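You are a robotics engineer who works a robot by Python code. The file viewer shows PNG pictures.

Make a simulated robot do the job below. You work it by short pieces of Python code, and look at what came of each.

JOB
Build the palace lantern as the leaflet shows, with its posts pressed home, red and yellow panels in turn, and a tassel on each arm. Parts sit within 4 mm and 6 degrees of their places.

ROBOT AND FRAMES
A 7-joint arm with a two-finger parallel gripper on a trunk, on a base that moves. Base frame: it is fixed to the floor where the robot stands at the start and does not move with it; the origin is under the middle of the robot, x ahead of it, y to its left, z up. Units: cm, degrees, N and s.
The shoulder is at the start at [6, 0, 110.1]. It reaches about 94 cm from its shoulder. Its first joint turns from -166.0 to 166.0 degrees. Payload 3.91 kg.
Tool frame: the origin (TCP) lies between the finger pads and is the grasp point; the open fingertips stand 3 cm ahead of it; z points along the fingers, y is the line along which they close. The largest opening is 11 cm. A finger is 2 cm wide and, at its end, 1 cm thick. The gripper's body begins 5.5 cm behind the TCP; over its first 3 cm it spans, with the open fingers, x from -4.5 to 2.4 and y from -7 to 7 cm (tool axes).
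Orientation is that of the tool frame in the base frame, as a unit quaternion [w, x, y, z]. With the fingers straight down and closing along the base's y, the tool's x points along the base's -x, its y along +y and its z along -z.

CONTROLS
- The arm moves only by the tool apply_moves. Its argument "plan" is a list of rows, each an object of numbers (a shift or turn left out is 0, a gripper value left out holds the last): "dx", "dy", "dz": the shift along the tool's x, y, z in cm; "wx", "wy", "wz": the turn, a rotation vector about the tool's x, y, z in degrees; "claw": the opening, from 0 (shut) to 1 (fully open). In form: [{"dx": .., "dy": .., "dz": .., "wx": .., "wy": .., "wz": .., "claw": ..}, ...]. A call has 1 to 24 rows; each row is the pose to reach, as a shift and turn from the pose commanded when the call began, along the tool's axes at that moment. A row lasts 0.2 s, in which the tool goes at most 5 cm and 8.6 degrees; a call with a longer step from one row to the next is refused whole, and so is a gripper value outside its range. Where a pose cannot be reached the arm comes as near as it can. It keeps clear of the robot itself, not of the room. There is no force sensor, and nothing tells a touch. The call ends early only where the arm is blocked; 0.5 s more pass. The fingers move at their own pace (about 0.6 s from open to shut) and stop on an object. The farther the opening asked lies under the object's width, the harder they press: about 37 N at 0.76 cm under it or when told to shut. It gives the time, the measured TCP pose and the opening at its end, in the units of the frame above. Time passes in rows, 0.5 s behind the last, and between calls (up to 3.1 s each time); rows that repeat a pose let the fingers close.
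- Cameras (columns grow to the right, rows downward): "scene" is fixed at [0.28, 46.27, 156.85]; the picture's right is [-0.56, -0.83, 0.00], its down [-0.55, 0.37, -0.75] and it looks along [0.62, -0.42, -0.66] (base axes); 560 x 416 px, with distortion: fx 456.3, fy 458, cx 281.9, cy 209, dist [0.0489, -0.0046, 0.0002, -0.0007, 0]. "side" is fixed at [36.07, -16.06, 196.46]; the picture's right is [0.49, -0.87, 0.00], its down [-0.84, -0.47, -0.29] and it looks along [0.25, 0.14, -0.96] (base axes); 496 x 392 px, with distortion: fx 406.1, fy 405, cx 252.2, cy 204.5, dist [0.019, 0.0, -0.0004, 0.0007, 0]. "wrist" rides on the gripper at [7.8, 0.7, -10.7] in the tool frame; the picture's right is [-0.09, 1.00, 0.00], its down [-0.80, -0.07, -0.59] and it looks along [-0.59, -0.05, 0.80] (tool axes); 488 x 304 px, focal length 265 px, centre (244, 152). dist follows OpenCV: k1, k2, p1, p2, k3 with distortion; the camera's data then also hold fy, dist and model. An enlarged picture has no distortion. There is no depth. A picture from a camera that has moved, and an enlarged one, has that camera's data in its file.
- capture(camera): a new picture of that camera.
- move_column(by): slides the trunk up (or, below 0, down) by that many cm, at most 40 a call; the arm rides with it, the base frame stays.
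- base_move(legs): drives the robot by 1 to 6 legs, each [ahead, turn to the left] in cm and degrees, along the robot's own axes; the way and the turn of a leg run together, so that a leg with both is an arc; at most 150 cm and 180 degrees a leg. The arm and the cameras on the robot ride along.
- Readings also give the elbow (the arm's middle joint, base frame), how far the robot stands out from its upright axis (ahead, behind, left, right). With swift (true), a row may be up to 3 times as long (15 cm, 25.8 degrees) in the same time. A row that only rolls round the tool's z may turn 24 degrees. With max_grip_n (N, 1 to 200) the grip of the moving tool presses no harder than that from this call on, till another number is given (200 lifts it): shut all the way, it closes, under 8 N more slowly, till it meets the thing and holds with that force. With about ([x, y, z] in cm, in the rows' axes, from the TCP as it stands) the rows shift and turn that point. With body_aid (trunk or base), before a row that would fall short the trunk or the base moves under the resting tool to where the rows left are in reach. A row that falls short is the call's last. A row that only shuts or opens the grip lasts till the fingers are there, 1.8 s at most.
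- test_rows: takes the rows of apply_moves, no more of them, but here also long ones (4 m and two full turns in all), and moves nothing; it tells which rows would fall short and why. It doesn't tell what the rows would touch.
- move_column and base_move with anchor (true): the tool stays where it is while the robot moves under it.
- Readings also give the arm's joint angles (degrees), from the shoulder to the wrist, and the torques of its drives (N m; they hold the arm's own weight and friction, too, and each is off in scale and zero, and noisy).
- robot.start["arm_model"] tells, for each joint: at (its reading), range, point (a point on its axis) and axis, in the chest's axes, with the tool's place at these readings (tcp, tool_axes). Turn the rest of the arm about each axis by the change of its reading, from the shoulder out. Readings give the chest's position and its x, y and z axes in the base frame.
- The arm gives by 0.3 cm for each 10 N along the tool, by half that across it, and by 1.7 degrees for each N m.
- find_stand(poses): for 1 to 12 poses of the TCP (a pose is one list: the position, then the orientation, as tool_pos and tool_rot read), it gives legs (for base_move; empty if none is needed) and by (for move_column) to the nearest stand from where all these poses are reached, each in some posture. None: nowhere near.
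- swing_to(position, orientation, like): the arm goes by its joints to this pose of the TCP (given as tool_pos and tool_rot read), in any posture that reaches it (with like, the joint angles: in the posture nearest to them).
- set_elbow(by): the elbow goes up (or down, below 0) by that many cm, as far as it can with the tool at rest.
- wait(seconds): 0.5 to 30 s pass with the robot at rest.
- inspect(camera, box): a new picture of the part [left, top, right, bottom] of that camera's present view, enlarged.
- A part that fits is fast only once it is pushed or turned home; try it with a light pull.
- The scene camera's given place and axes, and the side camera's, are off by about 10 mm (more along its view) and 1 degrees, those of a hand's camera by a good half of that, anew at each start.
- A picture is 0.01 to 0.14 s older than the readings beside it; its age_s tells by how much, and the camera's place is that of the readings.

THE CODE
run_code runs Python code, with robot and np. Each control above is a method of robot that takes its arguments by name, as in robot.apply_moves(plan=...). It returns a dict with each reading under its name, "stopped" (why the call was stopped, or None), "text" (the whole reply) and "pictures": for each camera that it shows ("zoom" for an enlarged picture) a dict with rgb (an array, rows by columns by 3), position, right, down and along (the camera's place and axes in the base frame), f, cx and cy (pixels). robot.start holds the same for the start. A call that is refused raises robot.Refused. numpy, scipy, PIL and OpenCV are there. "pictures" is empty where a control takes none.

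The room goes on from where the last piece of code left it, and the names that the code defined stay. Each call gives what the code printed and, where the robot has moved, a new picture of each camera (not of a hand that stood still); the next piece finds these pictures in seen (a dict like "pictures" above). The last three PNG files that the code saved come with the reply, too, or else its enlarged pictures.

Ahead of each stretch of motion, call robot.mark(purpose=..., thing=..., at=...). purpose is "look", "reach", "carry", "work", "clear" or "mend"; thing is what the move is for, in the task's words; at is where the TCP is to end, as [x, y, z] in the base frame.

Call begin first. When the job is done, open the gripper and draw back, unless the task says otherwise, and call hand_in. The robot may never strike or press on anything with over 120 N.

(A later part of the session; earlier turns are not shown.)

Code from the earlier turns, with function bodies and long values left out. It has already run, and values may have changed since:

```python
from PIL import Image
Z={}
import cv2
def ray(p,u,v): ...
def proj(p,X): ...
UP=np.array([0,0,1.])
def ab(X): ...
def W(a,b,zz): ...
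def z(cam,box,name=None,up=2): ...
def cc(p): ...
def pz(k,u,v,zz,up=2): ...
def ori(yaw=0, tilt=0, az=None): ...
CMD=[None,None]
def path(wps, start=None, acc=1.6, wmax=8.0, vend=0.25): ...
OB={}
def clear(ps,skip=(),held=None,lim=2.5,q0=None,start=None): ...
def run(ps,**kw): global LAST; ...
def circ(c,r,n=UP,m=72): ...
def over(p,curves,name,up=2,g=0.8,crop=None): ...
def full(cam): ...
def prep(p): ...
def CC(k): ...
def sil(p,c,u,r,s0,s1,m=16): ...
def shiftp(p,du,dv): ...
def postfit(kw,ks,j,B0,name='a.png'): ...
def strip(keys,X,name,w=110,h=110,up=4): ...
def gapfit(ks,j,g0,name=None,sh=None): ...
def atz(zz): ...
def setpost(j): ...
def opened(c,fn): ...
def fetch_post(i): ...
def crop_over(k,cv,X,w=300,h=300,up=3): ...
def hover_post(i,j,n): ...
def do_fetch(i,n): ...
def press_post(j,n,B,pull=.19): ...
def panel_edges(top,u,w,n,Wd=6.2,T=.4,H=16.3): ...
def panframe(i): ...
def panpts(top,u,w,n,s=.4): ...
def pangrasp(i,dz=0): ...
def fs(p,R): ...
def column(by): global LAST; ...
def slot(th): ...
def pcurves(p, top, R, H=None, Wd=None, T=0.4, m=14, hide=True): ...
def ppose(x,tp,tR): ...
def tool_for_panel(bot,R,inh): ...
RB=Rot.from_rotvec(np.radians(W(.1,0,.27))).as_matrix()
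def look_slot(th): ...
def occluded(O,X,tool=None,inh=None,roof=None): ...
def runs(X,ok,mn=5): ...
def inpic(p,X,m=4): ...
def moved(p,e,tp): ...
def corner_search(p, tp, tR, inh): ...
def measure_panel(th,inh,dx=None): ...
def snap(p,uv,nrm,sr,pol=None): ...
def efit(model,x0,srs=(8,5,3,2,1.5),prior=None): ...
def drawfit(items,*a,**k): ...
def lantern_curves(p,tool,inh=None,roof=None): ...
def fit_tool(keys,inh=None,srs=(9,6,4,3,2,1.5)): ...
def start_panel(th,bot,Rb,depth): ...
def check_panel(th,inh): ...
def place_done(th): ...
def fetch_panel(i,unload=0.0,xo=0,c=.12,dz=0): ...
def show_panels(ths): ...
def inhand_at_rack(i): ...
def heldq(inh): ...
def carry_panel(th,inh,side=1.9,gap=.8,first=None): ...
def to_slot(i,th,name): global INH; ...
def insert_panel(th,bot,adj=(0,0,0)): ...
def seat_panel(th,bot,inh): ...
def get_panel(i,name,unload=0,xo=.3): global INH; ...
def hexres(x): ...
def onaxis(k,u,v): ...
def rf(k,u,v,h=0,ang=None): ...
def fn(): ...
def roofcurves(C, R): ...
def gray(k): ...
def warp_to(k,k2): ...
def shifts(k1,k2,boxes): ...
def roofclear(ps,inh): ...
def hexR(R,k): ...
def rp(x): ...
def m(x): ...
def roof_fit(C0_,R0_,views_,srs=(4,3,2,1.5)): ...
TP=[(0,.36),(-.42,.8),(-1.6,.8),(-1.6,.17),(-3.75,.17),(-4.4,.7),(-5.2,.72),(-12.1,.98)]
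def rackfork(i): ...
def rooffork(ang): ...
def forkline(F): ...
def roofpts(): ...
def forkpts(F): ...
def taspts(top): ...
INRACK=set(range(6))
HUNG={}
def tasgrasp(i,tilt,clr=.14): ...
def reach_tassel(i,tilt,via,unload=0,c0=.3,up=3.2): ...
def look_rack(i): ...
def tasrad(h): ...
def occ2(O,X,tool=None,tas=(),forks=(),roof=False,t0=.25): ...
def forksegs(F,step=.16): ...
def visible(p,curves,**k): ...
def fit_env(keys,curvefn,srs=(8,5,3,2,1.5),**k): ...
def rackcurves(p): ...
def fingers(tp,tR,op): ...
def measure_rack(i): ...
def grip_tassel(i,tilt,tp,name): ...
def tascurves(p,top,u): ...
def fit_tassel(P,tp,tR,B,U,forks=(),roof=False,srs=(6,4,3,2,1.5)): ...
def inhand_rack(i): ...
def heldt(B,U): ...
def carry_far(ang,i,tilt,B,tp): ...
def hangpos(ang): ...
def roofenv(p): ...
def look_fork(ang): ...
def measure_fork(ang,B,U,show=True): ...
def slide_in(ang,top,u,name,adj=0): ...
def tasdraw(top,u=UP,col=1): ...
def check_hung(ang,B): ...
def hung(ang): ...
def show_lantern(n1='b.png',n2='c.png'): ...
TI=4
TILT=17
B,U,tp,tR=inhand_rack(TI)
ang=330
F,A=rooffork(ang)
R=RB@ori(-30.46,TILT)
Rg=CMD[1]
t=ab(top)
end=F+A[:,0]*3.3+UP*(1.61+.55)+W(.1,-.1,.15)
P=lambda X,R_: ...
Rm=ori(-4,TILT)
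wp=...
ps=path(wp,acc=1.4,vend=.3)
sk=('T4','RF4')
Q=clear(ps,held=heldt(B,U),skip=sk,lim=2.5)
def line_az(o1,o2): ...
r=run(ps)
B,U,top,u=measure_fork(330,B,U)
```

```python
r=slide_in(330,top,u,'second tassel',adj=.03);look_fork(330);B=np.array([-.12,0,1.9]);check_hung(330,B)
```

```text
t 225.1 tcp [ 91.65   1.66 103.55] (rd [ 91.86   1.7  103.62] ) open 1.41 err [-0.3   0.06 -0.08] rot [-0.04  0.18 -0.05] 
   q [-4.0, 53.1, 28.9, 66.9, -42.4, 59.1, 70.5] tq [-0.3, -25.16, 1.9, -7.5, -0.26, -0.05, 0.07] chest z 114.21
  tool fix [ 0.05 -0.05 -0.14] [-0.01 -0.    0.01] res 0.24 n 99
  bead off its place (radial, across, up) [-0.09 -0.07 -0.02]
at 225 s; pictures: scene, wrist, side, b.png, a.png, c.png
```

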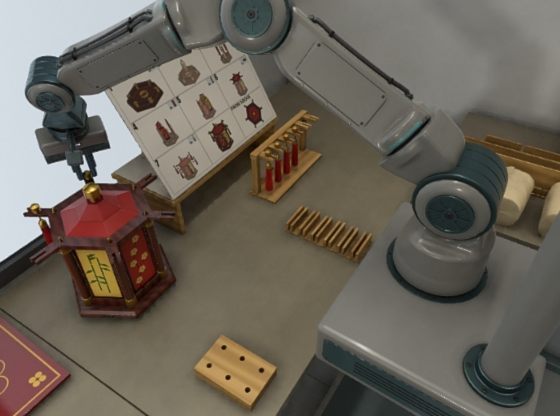

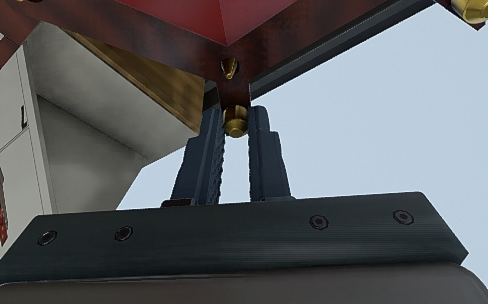

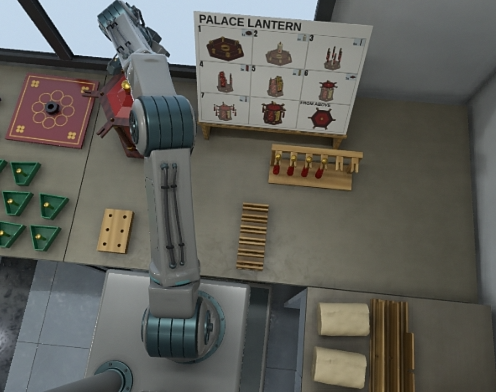

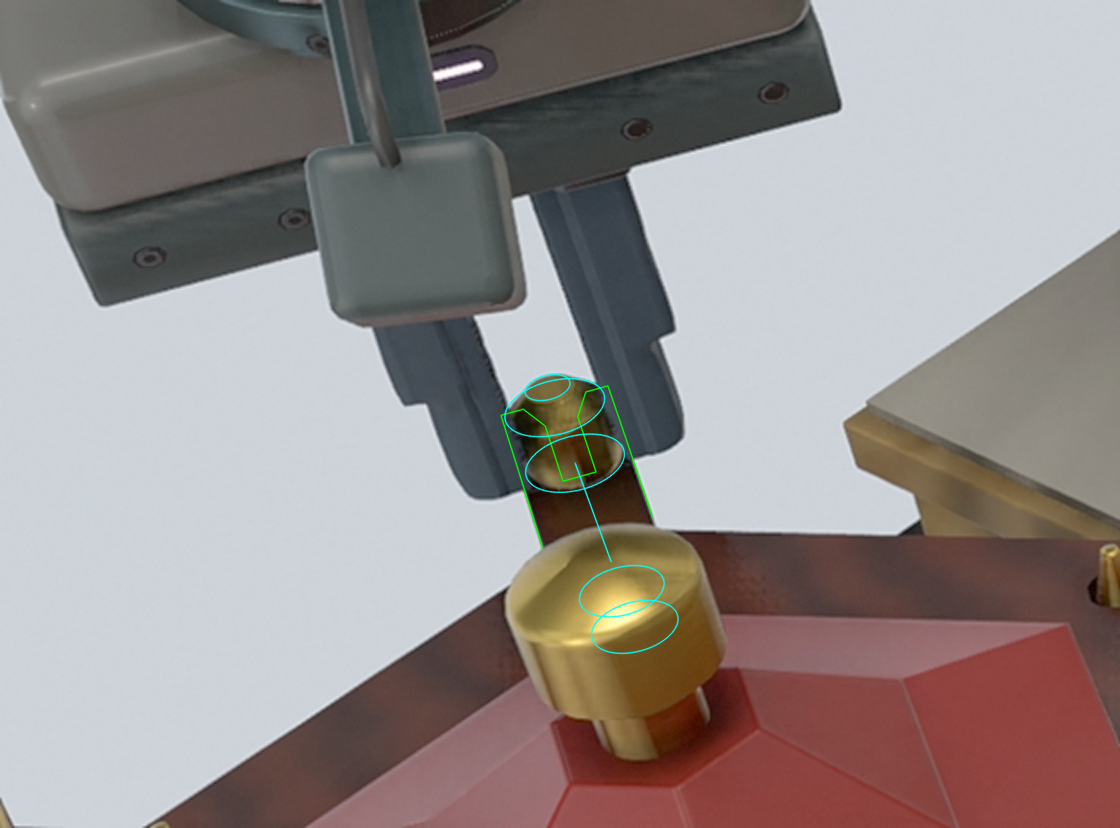

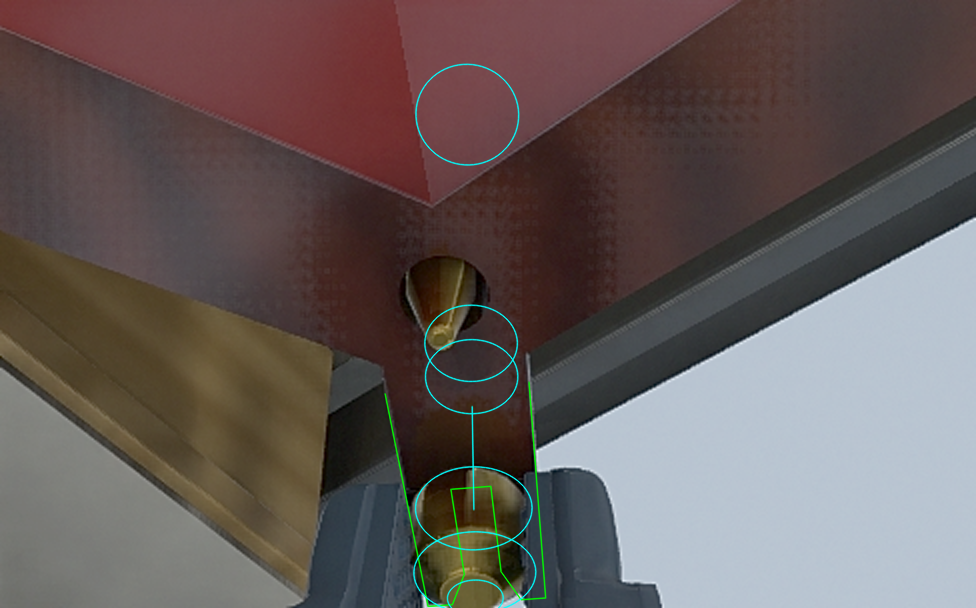

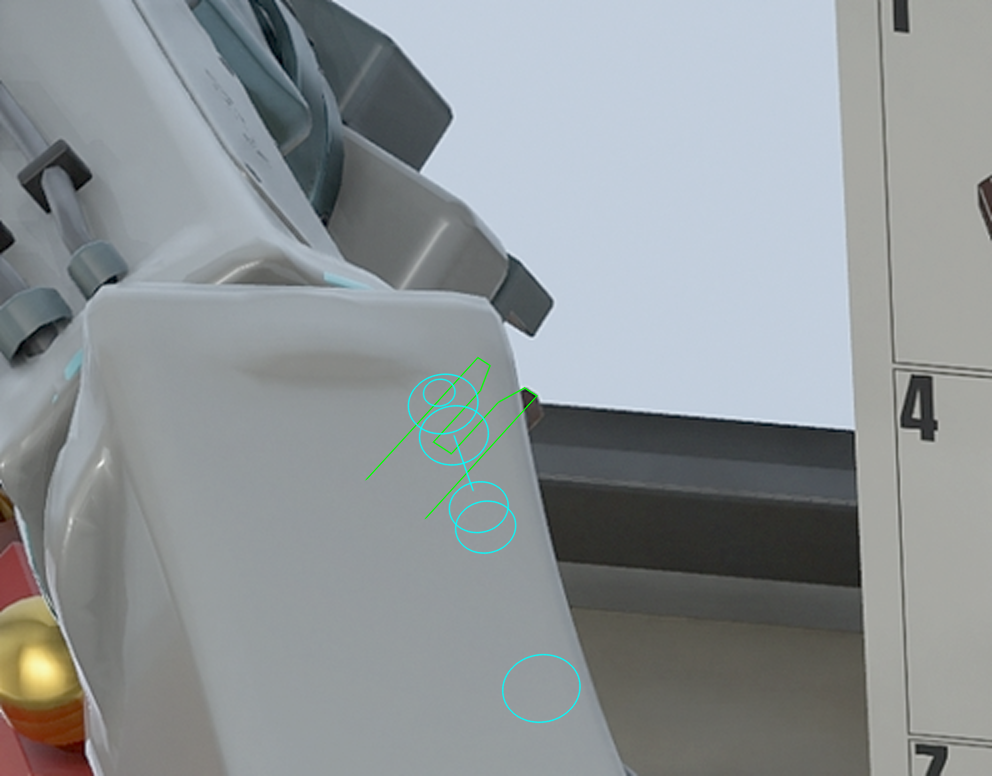

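```python
hung(330);TI=3;TILT=0
ps,g=reach_tassel(TI,TILT,[dict(p=W(85,-2,108),r=5,v=4.9),dict(p=W(74,-16,106),R=ori(-15,8),r=9,v=4.9)],c0=.28,up=3.6);Q=clear(ps,lim=4)
for (p_,R_,c),q in zip(ps,Q): print(ab(p_).round(1),round(c,2),q.round(0))
```

```text
17 rows, reach 47.7..65.7 {('roof', 'fing'): (2.16, 0), ('roof', 'cam'): (3.93, 0), ('L0', 'fing'): (2.63, 0), ('slot300', 'fing'): (3.86, 0), ('slot0', 'fing'): (3.85, 0), ('F330', 'fing'): (0.75, 0), ('H330', 'fing'): (0.71, 0), ('L1', 'fing'): (3.95, 5), ('T2', 'fing'): (1.51, 16), ('T3', 'fing'): (1.26, 16), ('rack', 'fing'): (2.83, 16), ('RF2', 'fing'): (2.46, 16), ('RF3', 'fing'): (2.35, 16), ('RF4', 'fing'): (2.37, 16)}
  q end [ 59.  47.  39.  95. -36.  52.  -6.] min [ -4.  29.  29.  65. -42.  44.  -6.] max [ 59.  53.  42. 111. -31.  62.  71.] maxstep [ 8.  7.  3. 12.  3.  5. 10.] elbow [ 42. -40. 138.]
[ 92.    1.6 103.6] 0.28 [ -4.  53.  29.  66. -42.  59.  70.]
[ 92.    1.6 104.5] 0.28 [ -4.  53.  29.  66. -42.  60.  70.]
[ 91.9   1.6 106.6] 0.28 [ -4.  52.  30.  65. -41.  62.  69.]
[ 89.3   0.2 107.5] 0.28 [ -1.  46.  30.  73. -41.  59.  70.]
[ 85.3  -2.3 107.8] 0.28 [  3.  40.  31.  85. -40.  54.  71.]
[ 82.   -5.9 107.4] 0.28 [ 10.  35.  34.  95. -38.  50.  66.]
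[ 79.   -9.7 106.9] 0.28 [ 18.  32.  36. 102. -36.  47.  57.]
[ 76.4 -13.7 106.3] 0.28 [ 26.  30.  39. 107. -33.  45.  48.]
[ 74.4 -18.1 105.6] 0.28 [ 34.  29.  41. 110. -31.  44.  38.]
[ 73.2 -22.8 104.8] 0.28 [ 41.  30.  42. 111. -31.  44.  29.]
[ 72.5 -27.6 104. ] 0.28 [ 47.  32.  42. 109. -31.  45.  20.]
[ 72.  -32.3 103.1] 0.28 [ 51.  35.  42. 107. -32.  47.  12.]
[ 71.4 -37.1 102.3] 0.28 [ 55.  38.  42. 104. -33.  49.   4.]
[ 70.8 -41.1 101.6] 0.28 [ 58.  41.  42. 100. -34.  52.  -2.]
[ 70.8 -43.5 100.4] 0.28 [ 59.  44.  41.  97. -35.  53.  -5.]
[ 71.  -44.9  98.9] 0.28 [ 59.  46.  40.  95. -36.  52.  -6.]
[ 71.1 -45.4  98.3] 0.28 [ 59.  47.  39.  95. -36.  52.  -6.]
at 225 s; pictures: none, as the robot has not moved
```

```python
robot.mark(purpose='reach',thing='third tassel',at=g.tolist())
run(ps);look_rack(TI);tp,tR=measure_rack(TI);print(ab(tp-g));show_lantern()
```

```text
t 229.9 tcp [ 70.74 -45.3   98.13] (rd [ 70.72 -45.18  98.03] ) open 3.14 err [-0.38  0.11 -0.15] rot [-0.03 -0.25 -0.27] 
   q [59.8, 46.7, 40.0, 95.8, -36.5, 51.2, -5.8] tq [-1.04, -20.19, 2.94, -6.81, 0.03, 0.18, 0.11] chest z 114.12
  tool fix [ 0.07  0.11 -0.07] [0.04 0.02 0.01] res 0.24 n 691
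[-0.407  0.076  1.925]
at 230 s; pictures: scene, wrist, side, a.png, b.png, c.png
```

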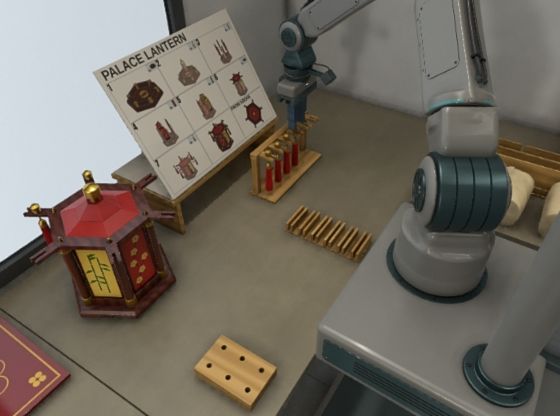

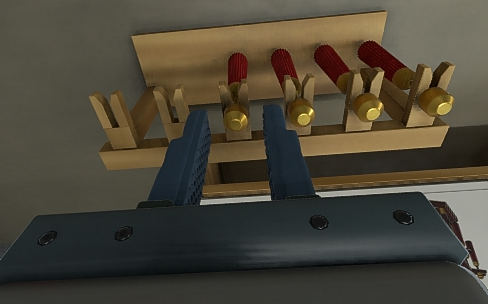

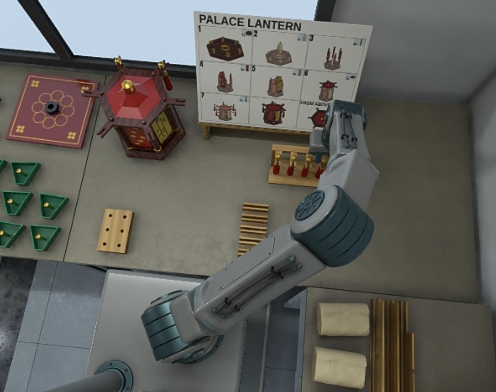

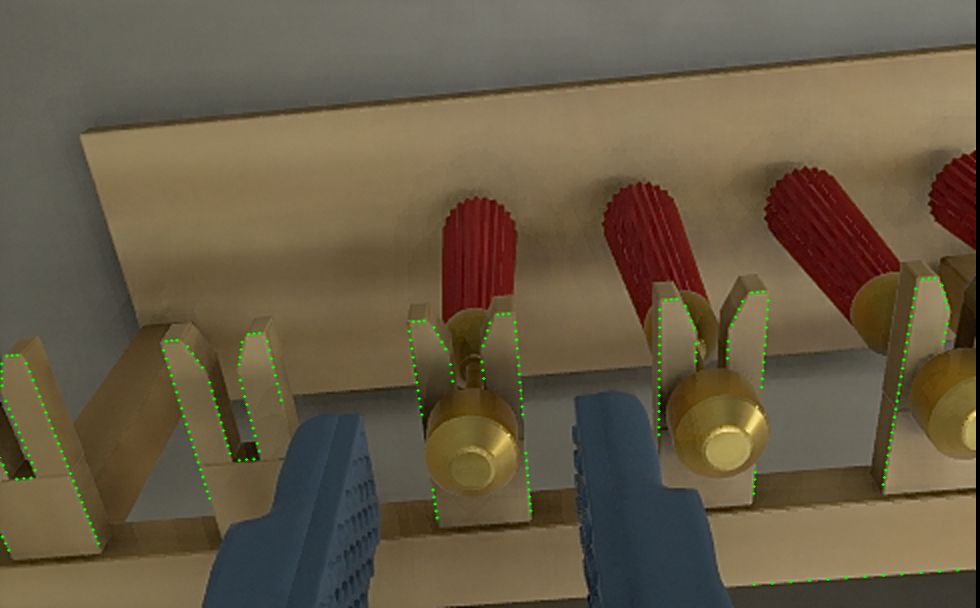

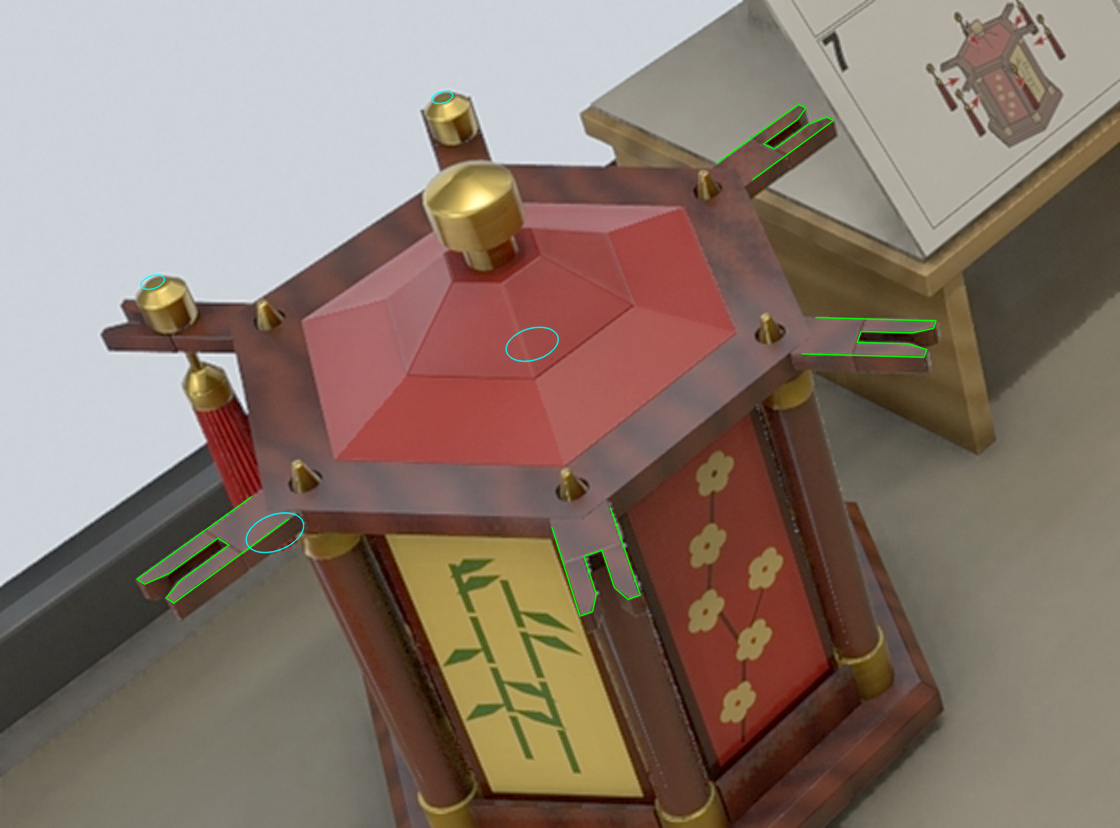

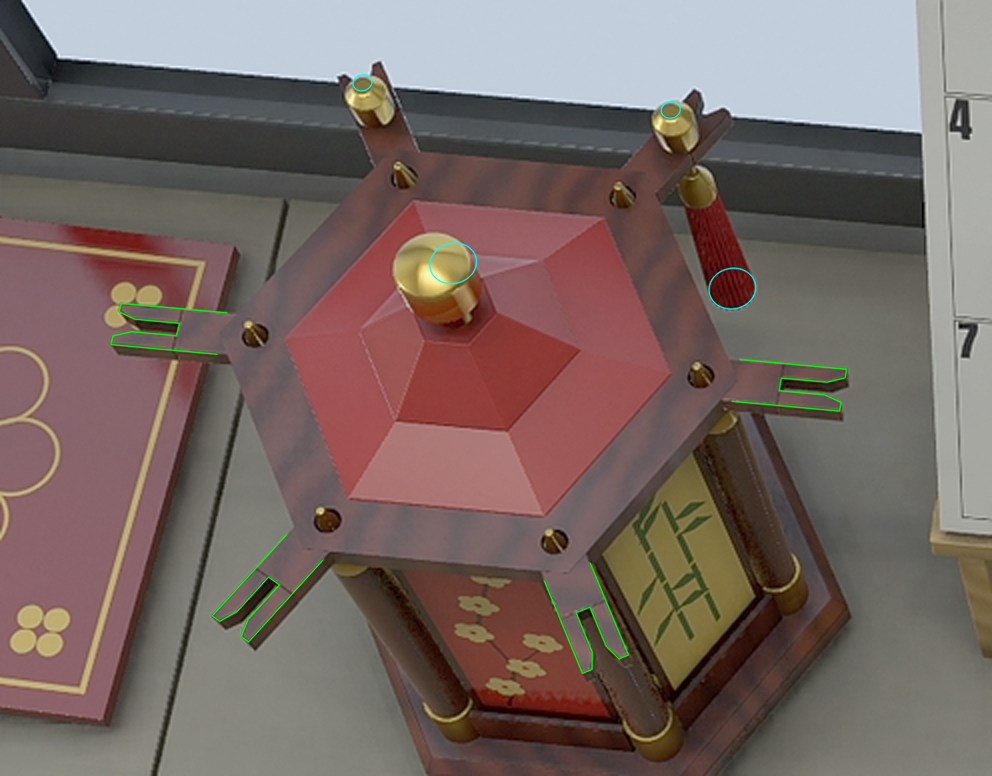

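```python
r,tp,tR=grip_tassel(TI,TILT,tp,'third tassel');assert 1.3<r['opening']<1.6
B,U,tp,tR=inhand_rack(TI)
def carry_near(ang,yaw,B,via,stop=(3.3,0)):
    F,A=rooffork(ang);R=RB@ori(yaw-.46);Rg=CMD[1];top=CMD[0]+Rg@B;t=ab(top);end=F+A[:,0]*stop[0]+A[:,1]*stop[1]+UP*(1.61+.55)+W(.2,-.1,.15)
    P=lambda X,R_:X-R_@B
    wp=[dict(p=P(top+W(-.5,0,.45),Rg),r=.3,v=1.6),dict(p=P(top+W(-5.2,0,.55),Rg),r=1.8,v=2.6),dict(p=P(W(65.8,t[1]+7,97.5),Rg),r=3,v=4.97)]
    for X,y,r_,v in via: Ry=RB@ori(y-.46);wp.append(dict(p=P(W(*X),Ry),R=Ry,r=r_,v=v))
    wp.append(dict(p=P(end,R),R=R,v=2))
    return path(wp,acc=1.4,vend=.3),wp
def check_carry(ps,wp,i,B,U,lim=2.5):
    sk=('T%d'%i,'RF%d'%i);Q=clear(ps,held=heldt(B,U),skip=sk,lim=lim);clear(path([dict(w,v=.6) for w in wp]),held=heldt(B,U),skip=sk,lim=lim)
    for (p_,R_,c),q in zip(ps,Q): print(ab(p_+R_@B).round(1),q.round(0))
ps,wp=carry_near(90,90,B,[((65,0,102.4),40,6,4.97),((66.5,18,102.4),65,6,4.97),((79.5,24,102.4),90,2,4.6)]);check_carry(ps,wp,TI,B,U)
```

```text
t 231.5 tcp [ 71.17 -45.33  96.18] (rd [ 71.13 -45.29  96.21] ) open 1.44 err [-0.36  0.15 -0.18] rot [-0.06 -0.21 -0.29] 
   q [58.6, 48.7, 38.5, 95.1, -37.5, 49.7, -5.1] tq [-0.55, -20.68, 3.3, -6.3, 0.1, 0.05, 0.08] chest z 114.12
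  tool fix [ 0.06  0.07 -0.01] [ 0.08  0.02 -0.01] res 0.23 n 615
  tool-g [ 0.   -0.    0.03]
  tool fix [ 0.06  0.07 -0.01] [ 0.08  0.02 -0.01] res 0.23 n 615
  from rack [0.007 0.001 1.563]
  in hand [-0.034 -0.017  1.562] change [ 0.04 -0.02  0.   -0.26 -0.03] lean [-0.  -0.3] res 0.28
22 rows, reach 41.0..69.1 {('rack', 'fing'): (2.14, 0), ('rack', 'held'): (2.22, 0), ('RF4', 'fing'): (2.23, 0), ('RF2', 'held'): (2.33, 3), ('F90', 'fing'): (0.87, 21), ('F90', 'held'): (0.64, 21)}
  q end [-14.  67.  56.  51. -50.  81. -36.] min [-14.  29.  39.  51. -50.  42. -36.] max [ 63.  67.  57. 124. -35.  81.  14.] maxstep [ 7.  6.  2. 12.  2.  6. 12.] elbow [ 59.  -4. 127.]
143 rows, reach 41.0..69.1 {('rack', 'fing'): (1.81, 0), ('rack', 'held'): (1.98, 0), ('RF4', 'fing'): (2.19, 0), ('RF2', 'held'): (2.29, 13), ('F150', 'fing'): (2.37, 107), ('F90', 'fing'): (0.87, 142), ('F90', 'held'): (0.64, 142)}
  q end [-14.  67.  56.  51. -50.  81. -36.] min [-14.  29.  39.  51. -50.  42. -36.] max [ 63.  67.  57. 124. -35.  81.  14.] maxstep [1. 1. 0. 2. 0. 1. 2.] elbow [ 59.  -4. 127.]
[ 70.9 -45.5  95.2] [ 59.  48.  39.  95. -37.  50.  -6.]
[ 68.8 -45.5  95.3] [ 61.  46.  39.  99. -37.  48.  -6.]
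[ 66.5 -44.8  95.6] [ 63.  43.  39. 104. -37.  46.  -6.]
[ 66.  -40.9  96.7] [ 62.  40.  41. 109. -36.  45.  -2.]
[ 65.8 -36.2  97.8] [ 60.  36.  43. 114. -35.  43.   1.]
[ 65.7 -31.4  98.4] [ 57.  34.  45. 118. -35.  42.   2.]
[ 65.6 -26.5  99. ] [ 53.  32.  47. 121. -35.  42.   4.]
[ 65.5 -21.7  99.6] [ 49.  30.  50. 123. -35.  42.   6.]
[ 65.4 -16.9 100.3] [ 45.  29.  52. 124. -35.  42.   8.]
[ 65.3 -12.  100.9] [ 39.  29.  54. 124. -35.  44.  10.]
[ 65.2  -7.2 101.5] [ 33.  30.  56. 123. -35.  45.  12.]
[ 65.1  -2.3 102. ] [ 27.  31.  57. 120. -36.  47.  13.]
[ 65.3   2.5 102.3] [ 20.  34.  57. 116. -38.  50.  14.]
[ 65.6   7.4 102.4] [ 13.  37.  57. 111. -40.  53.  13.]
[ 66.   12.3 102.4] [  6.  41.  57. 105. -41.  57.  11.]
[ 67.4  16.7 102.4] [ -0.  46.  57.  97. -44.  61.   6.]
[ 70.4  19.7 102.4] [ -4.  52.  57.  87. -46.  66.  -3.]
[ 74.5  21.7 102.4] [ -8.  57.  57.  75. -48.  72. -15.]
[ 78.   23.3 102.4] [-12.  62.  57.  63. -49.  77. -26.]
[ 80.2  23.4 102.4] [-14.  65.  56.  56. -50.  80. -32.]
[ 81.8  22.5 102.3] [-14.  66.  56.  53. -50.  81. -35.]
[ 82.4  22.  102.3] [-14.  67.  56.  51. -50.  81. -36.]
at 232 s; pictures: scene, wrist, side, b.png, a.png
```

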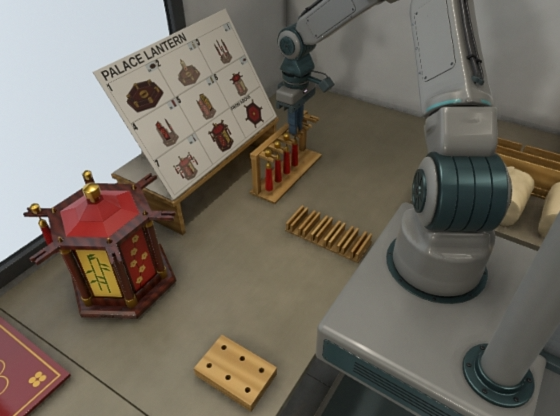

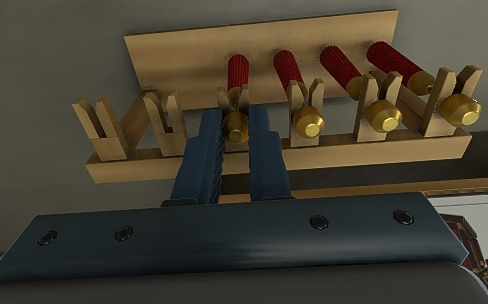

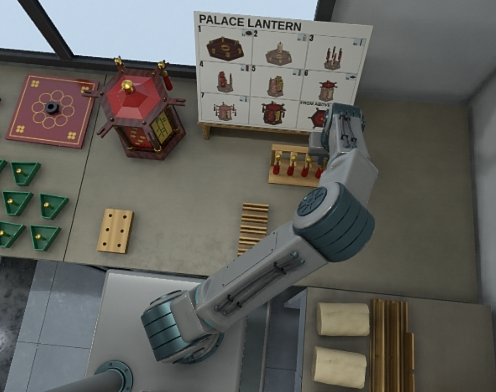

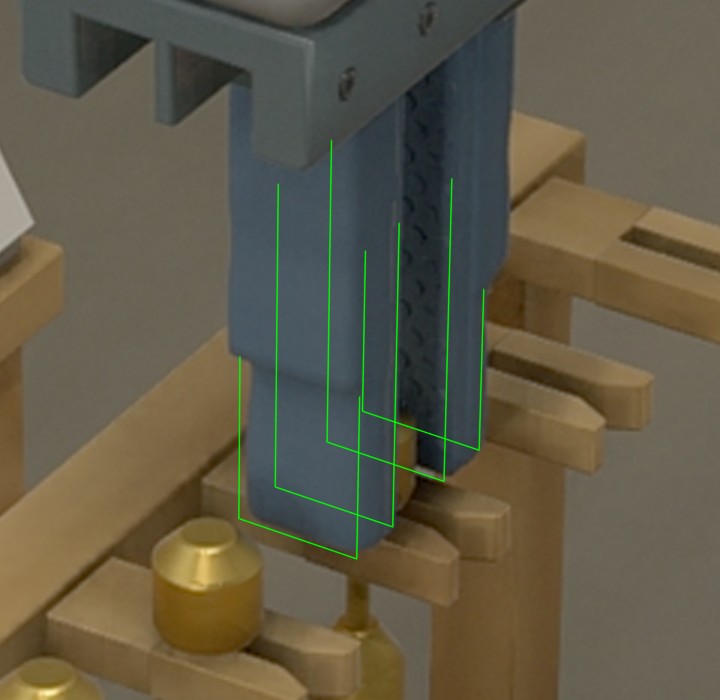

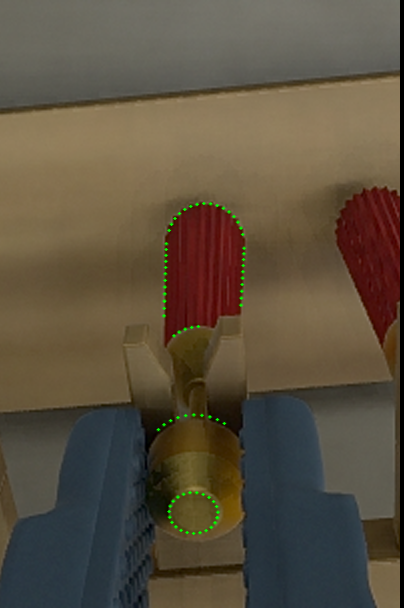

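```python
def do_carry(ps,i,ang,B,U,name):
    robot.mark(purpose='carry',thing=name,at=(hangpos(ang)-ps[-1][1]@B).tolist())
    r=run(ps);INRACK.discard(i);del OB['T%d'%i]
    look_fork(ang);assert r['opening']>1.2
    return measure_fork(ang,B,U)
B0=B.copy();B,U,top,u=do_carry(ps,TI,90,B,U,'third tassel')
```

```text
t 236.7 tcp [ 82.23  22.31 103.68] (rd [ 82.21  22.18 103.78] ) open 1.44 err [-0.2   0.33 -0.2 ] rot [ 0.29 -0.1   0.03] 
   q [-13.4, 66.4, 56.0, 52.2, -50.2, 80.5, -35.8] tq [-0.44, -26.16, 4.5, -5.68, 0.13, 0.09, 0.08] chest z 114.21
  tool fix [ 0.07 -0.07 -0.08] [-0.   -0.    0.01] res 0.24 n 174
  in hand [-0.08   0.088  1.562] change [ 0.05  0.1  -0.    4.09 -1.65] lean [-4.1 -1.9] res 0.13
  stem in fork frame [ 3.6  -0.14] bead over fork 0.43
at 237 s; pictures: scene, wrist, side, a.png, b.png, c.png
```

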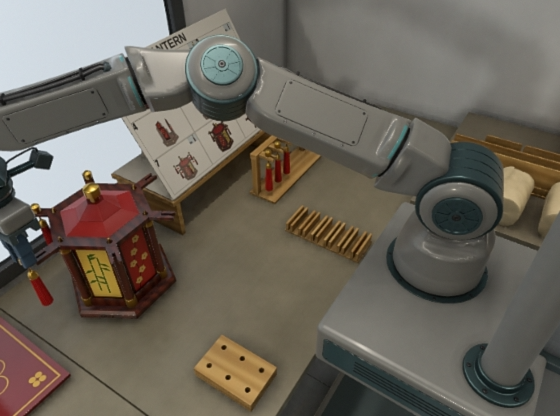

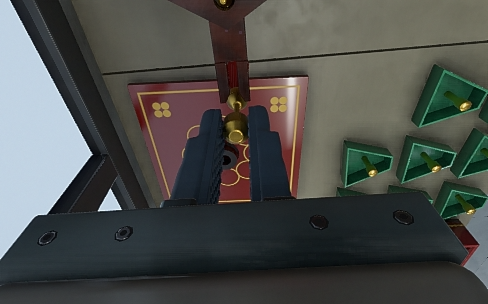

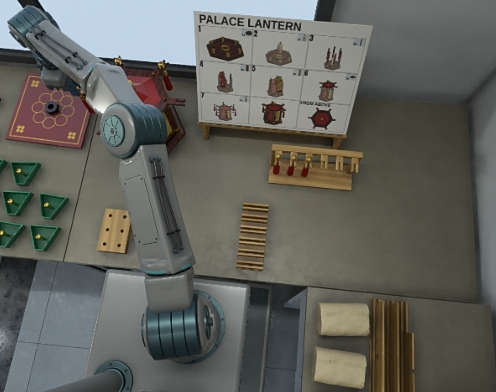

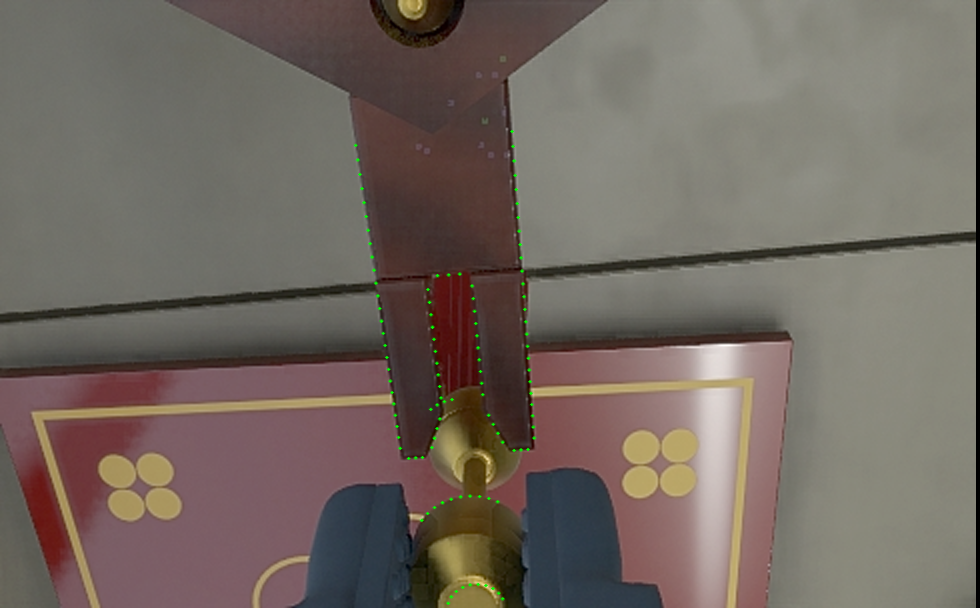

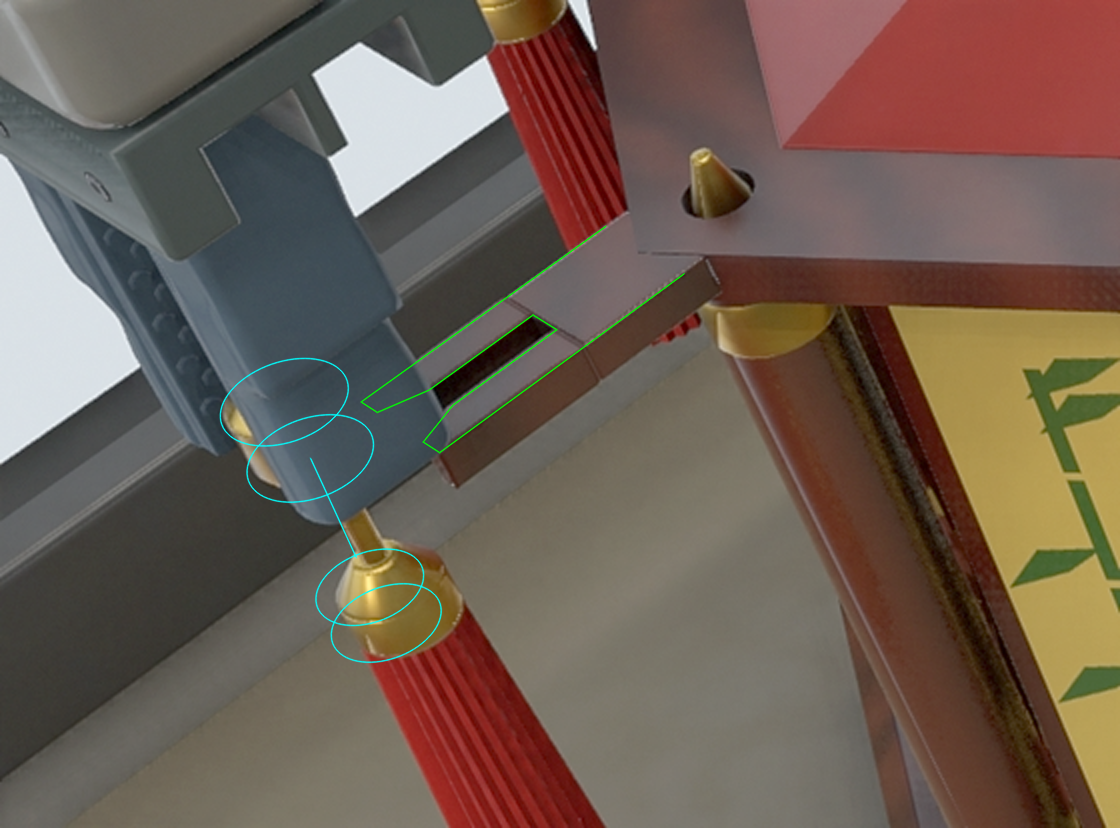

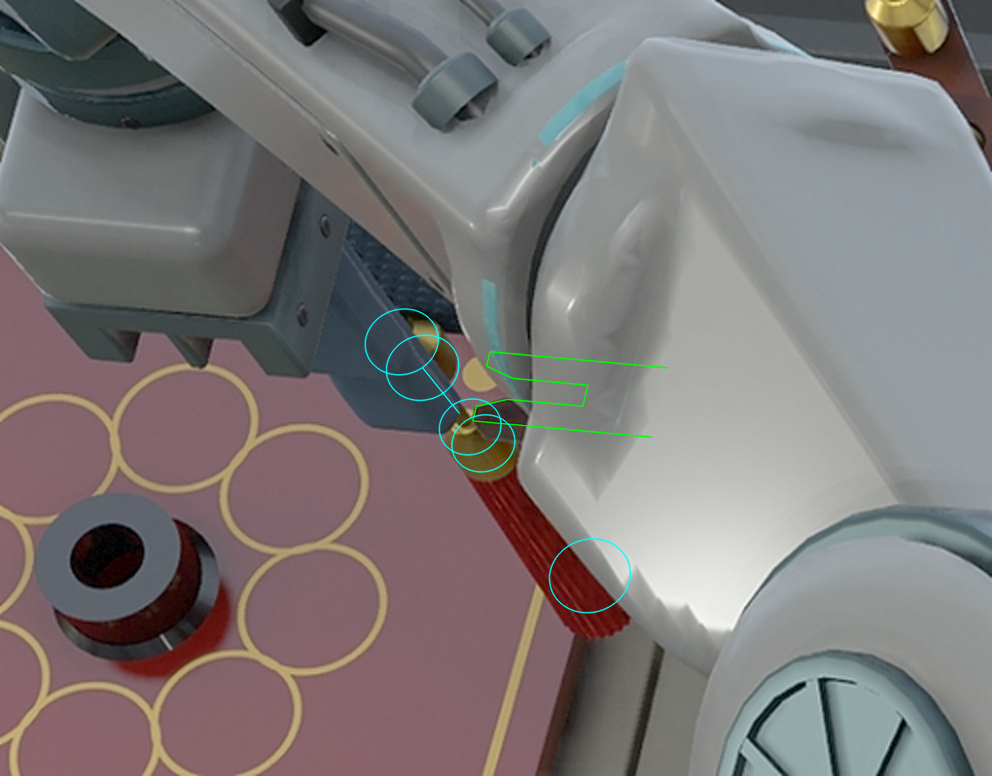

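```python
def measure_fork(ang,B,U,views=('st',)):
    F,A=rooffork(ang);tp,tR=Z['wt']['tp'],Z['wt']['tR']
    tp,tR,it,P=fit_env(['wt','wtf'],roofenv,tas=[(tp+tR@B,tR@U)]+[(t,UP) for t in HUNG.values()],roof=True,srs=(7,5,3,2,1.5))
    B,U,it2=fit_tassel(P[:1]+[CC(k) for k in views],tp,tR,B,U,forks=[rooffork(ang)],roof=True,srs=(4,3,2,1.5))
    top=tp+tR@B;u=tR@U;s=top-u*2.5;x=A.T@(s-F);print('  stem in fork frame',x[:2].round(2),'bead over fork %.2f'%((top-F)[2]-1.6))
    drawfit([q for q in it+it2 if q[0]['rgb'] is P[0]['rgb']],'a.png')
    cv=[forkline((F,A))]+[(circ(top+u*h,r,u),1) for h,r in TP[1:3]+TP[5:]]+[(np.array([top-u*1.6,top-u*3.75]),1)]
    over('st',cv,'b.png',2,.65);over('dt',cv,'c.png',2,.65)
    return B,U,top,u
B,U,top,u=measure_fork(90,B0,np.array([0,0,-1.]))
```

```text
tool fix [ 0.07 -0.07 -0.08] [-0.   -0.    0.01] res 0.24 n 174
  in hand [-0.027 -0.027  1.557] change [-0.01 -0.01  0.01  0.06  0.34] lean [-0.2 -0. ] res 0.26
  stem in fork frame [ 3.47 -0.09] bead over fork 0.43
at 237 s; pictures: a.png, b.png, c.png
```

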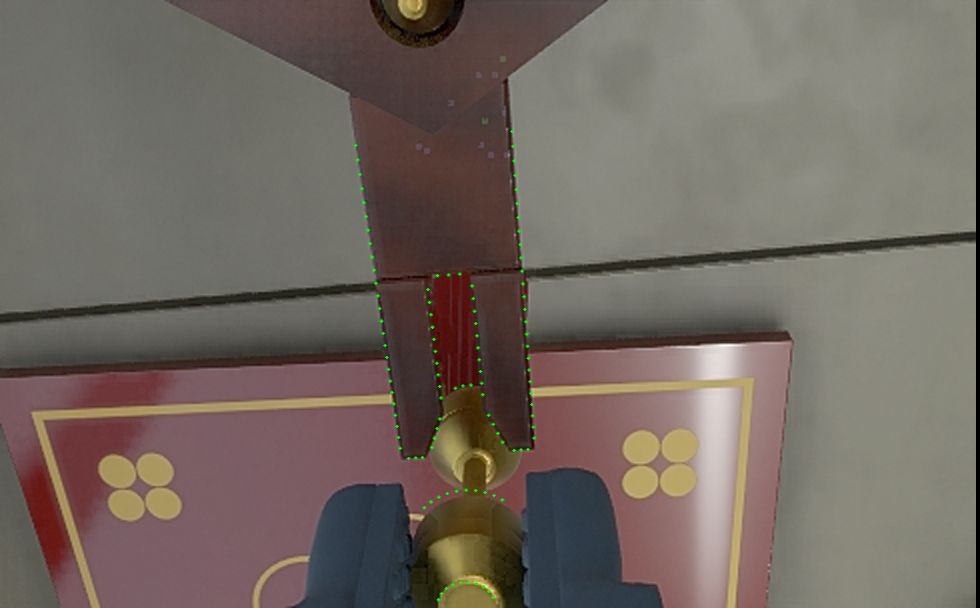

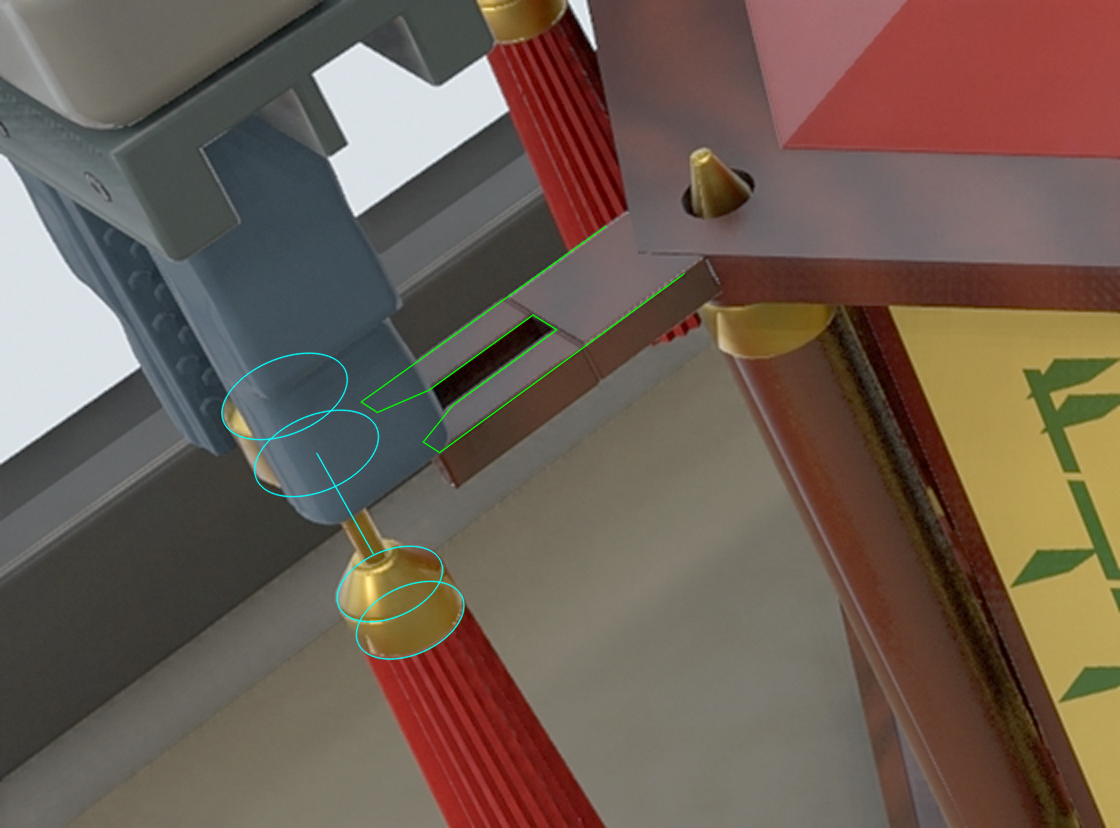

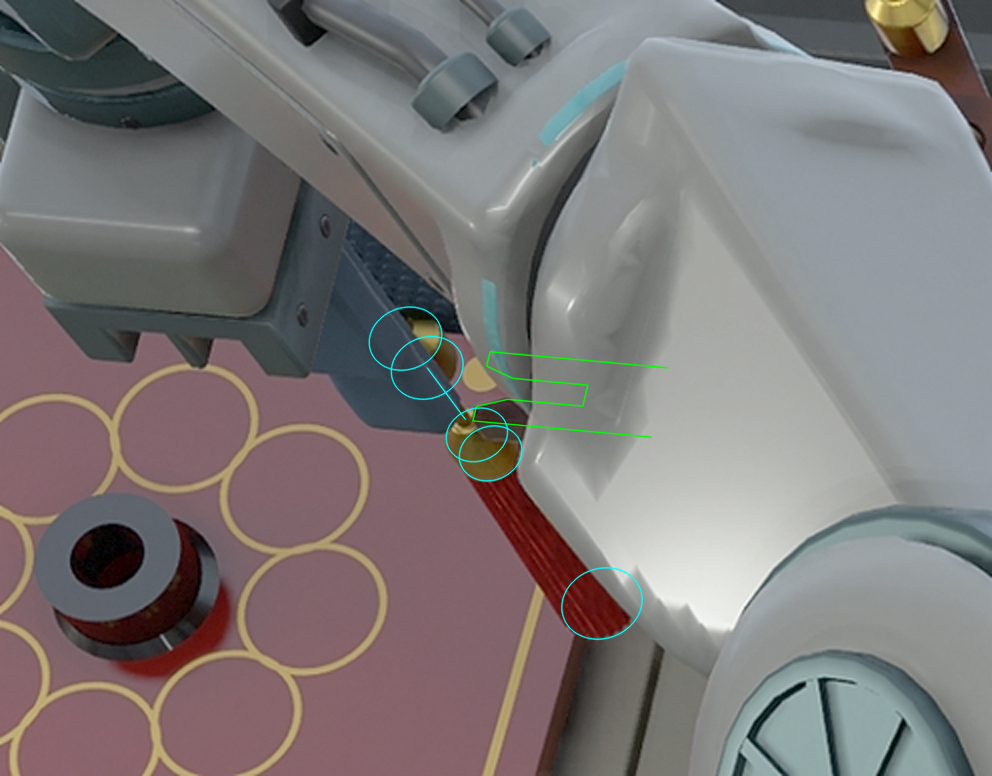

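```python
def stem_check(ang,top):
    F,A=rooffork(ang);tp,tR,it,P=fit_env(['wt','wtf'],roofenv,tas=[(top,UP)]+[(t,UP) for t in HUNG.values()],roof=True,srs=(7,5,3,2,1.5));p=P[0]
    pts=[(np.array([F+A@[x,y,0] for x in(2.4,4.5)]),0) for y in(0,)]
    x=A.T@(top-F);ax=np.array([F+A@[x[0],0,x[2]-h] for h in(1.6,3.75)])
    im=cv2.resize((255*(p['rgb']/255.)**.6).astype('u1'),None,fx=6,fy=6,interpolation=cv2.INTER_CUBIC)
    for c,col in[(forkline((F,A)),(0,255,0))]+[(ax+A[:,1]*s,(0,255,255)) for s in(-.17,.17)]+[(circ(ax[0]+UP*1.6,.36),(0,255,255))]:
        cv2.polylines(im,[np.round((proj(p,c)*6-.5)*16).astype('i4')],False,col,1,cv2.LINE_AA,4)
    uv=proj(p,ax[1])[0]*6;x0,y0=int(max(0,uv[0]-350)),int(max(0,min(uv[1]-400,im.shape[0]-800)))
    Image.fromarray(im[y0:y0+800,x0:x0+700]).save('a.png');print('px per cm',np.linalg.norm(proj(p,ax[1]+A[:,1])-proj(p,ax[1]))*6,'+across goes',np.sign((proj(p,ax[1]+A[:,1])-proj(p,ax[1]))[0,0]))
stem_check(90,top)
```

```text
tool fix [ 0.07 -0.07 -0.08] [-0.   -0.    0.01] res 0.24 n 174
px per cm 199.8778804353705 +across goes 1.0
at 237 s; pictures: a.png
```

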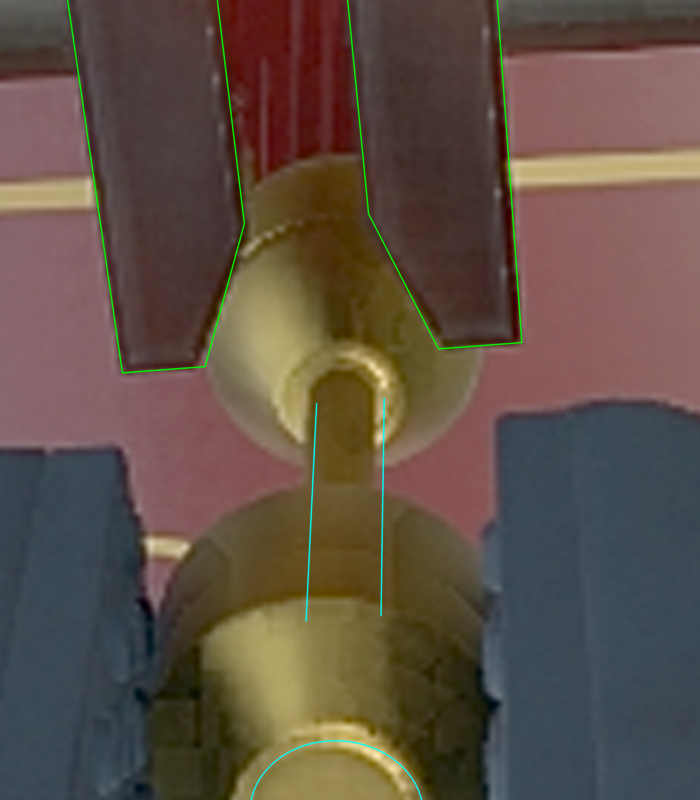

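```python
r=slide_in(90,top,u,'third tassel',adj=.04);look_fork(90);check_hung(90,B)
```

```text
t 238.0 tcp [ 82.31  19.13 103.34] (rd [ 82.22  19.07 103.44] ) open 1.44 err [-0.05  0.2  -0.13] rot [ 0.36 -0.   -0.02] 
   q [-8.3, 64.0, 56.1, 59.6, -49.5, 77.5, -35.5] tq [-1.04, -24.88, 4.75, -6.07, -0.04, 0.14, 0.07] chest z 114.21
  tool fix [-0.04 -0.06  0.04] [-0. -0. -0.] res 0.28 n 123
  bead off its place (radial, across, up) [-0.13 -0.08  0.21]
at 238 s; pictures: scene, wrist, side, b.png, a.png, c.png
```

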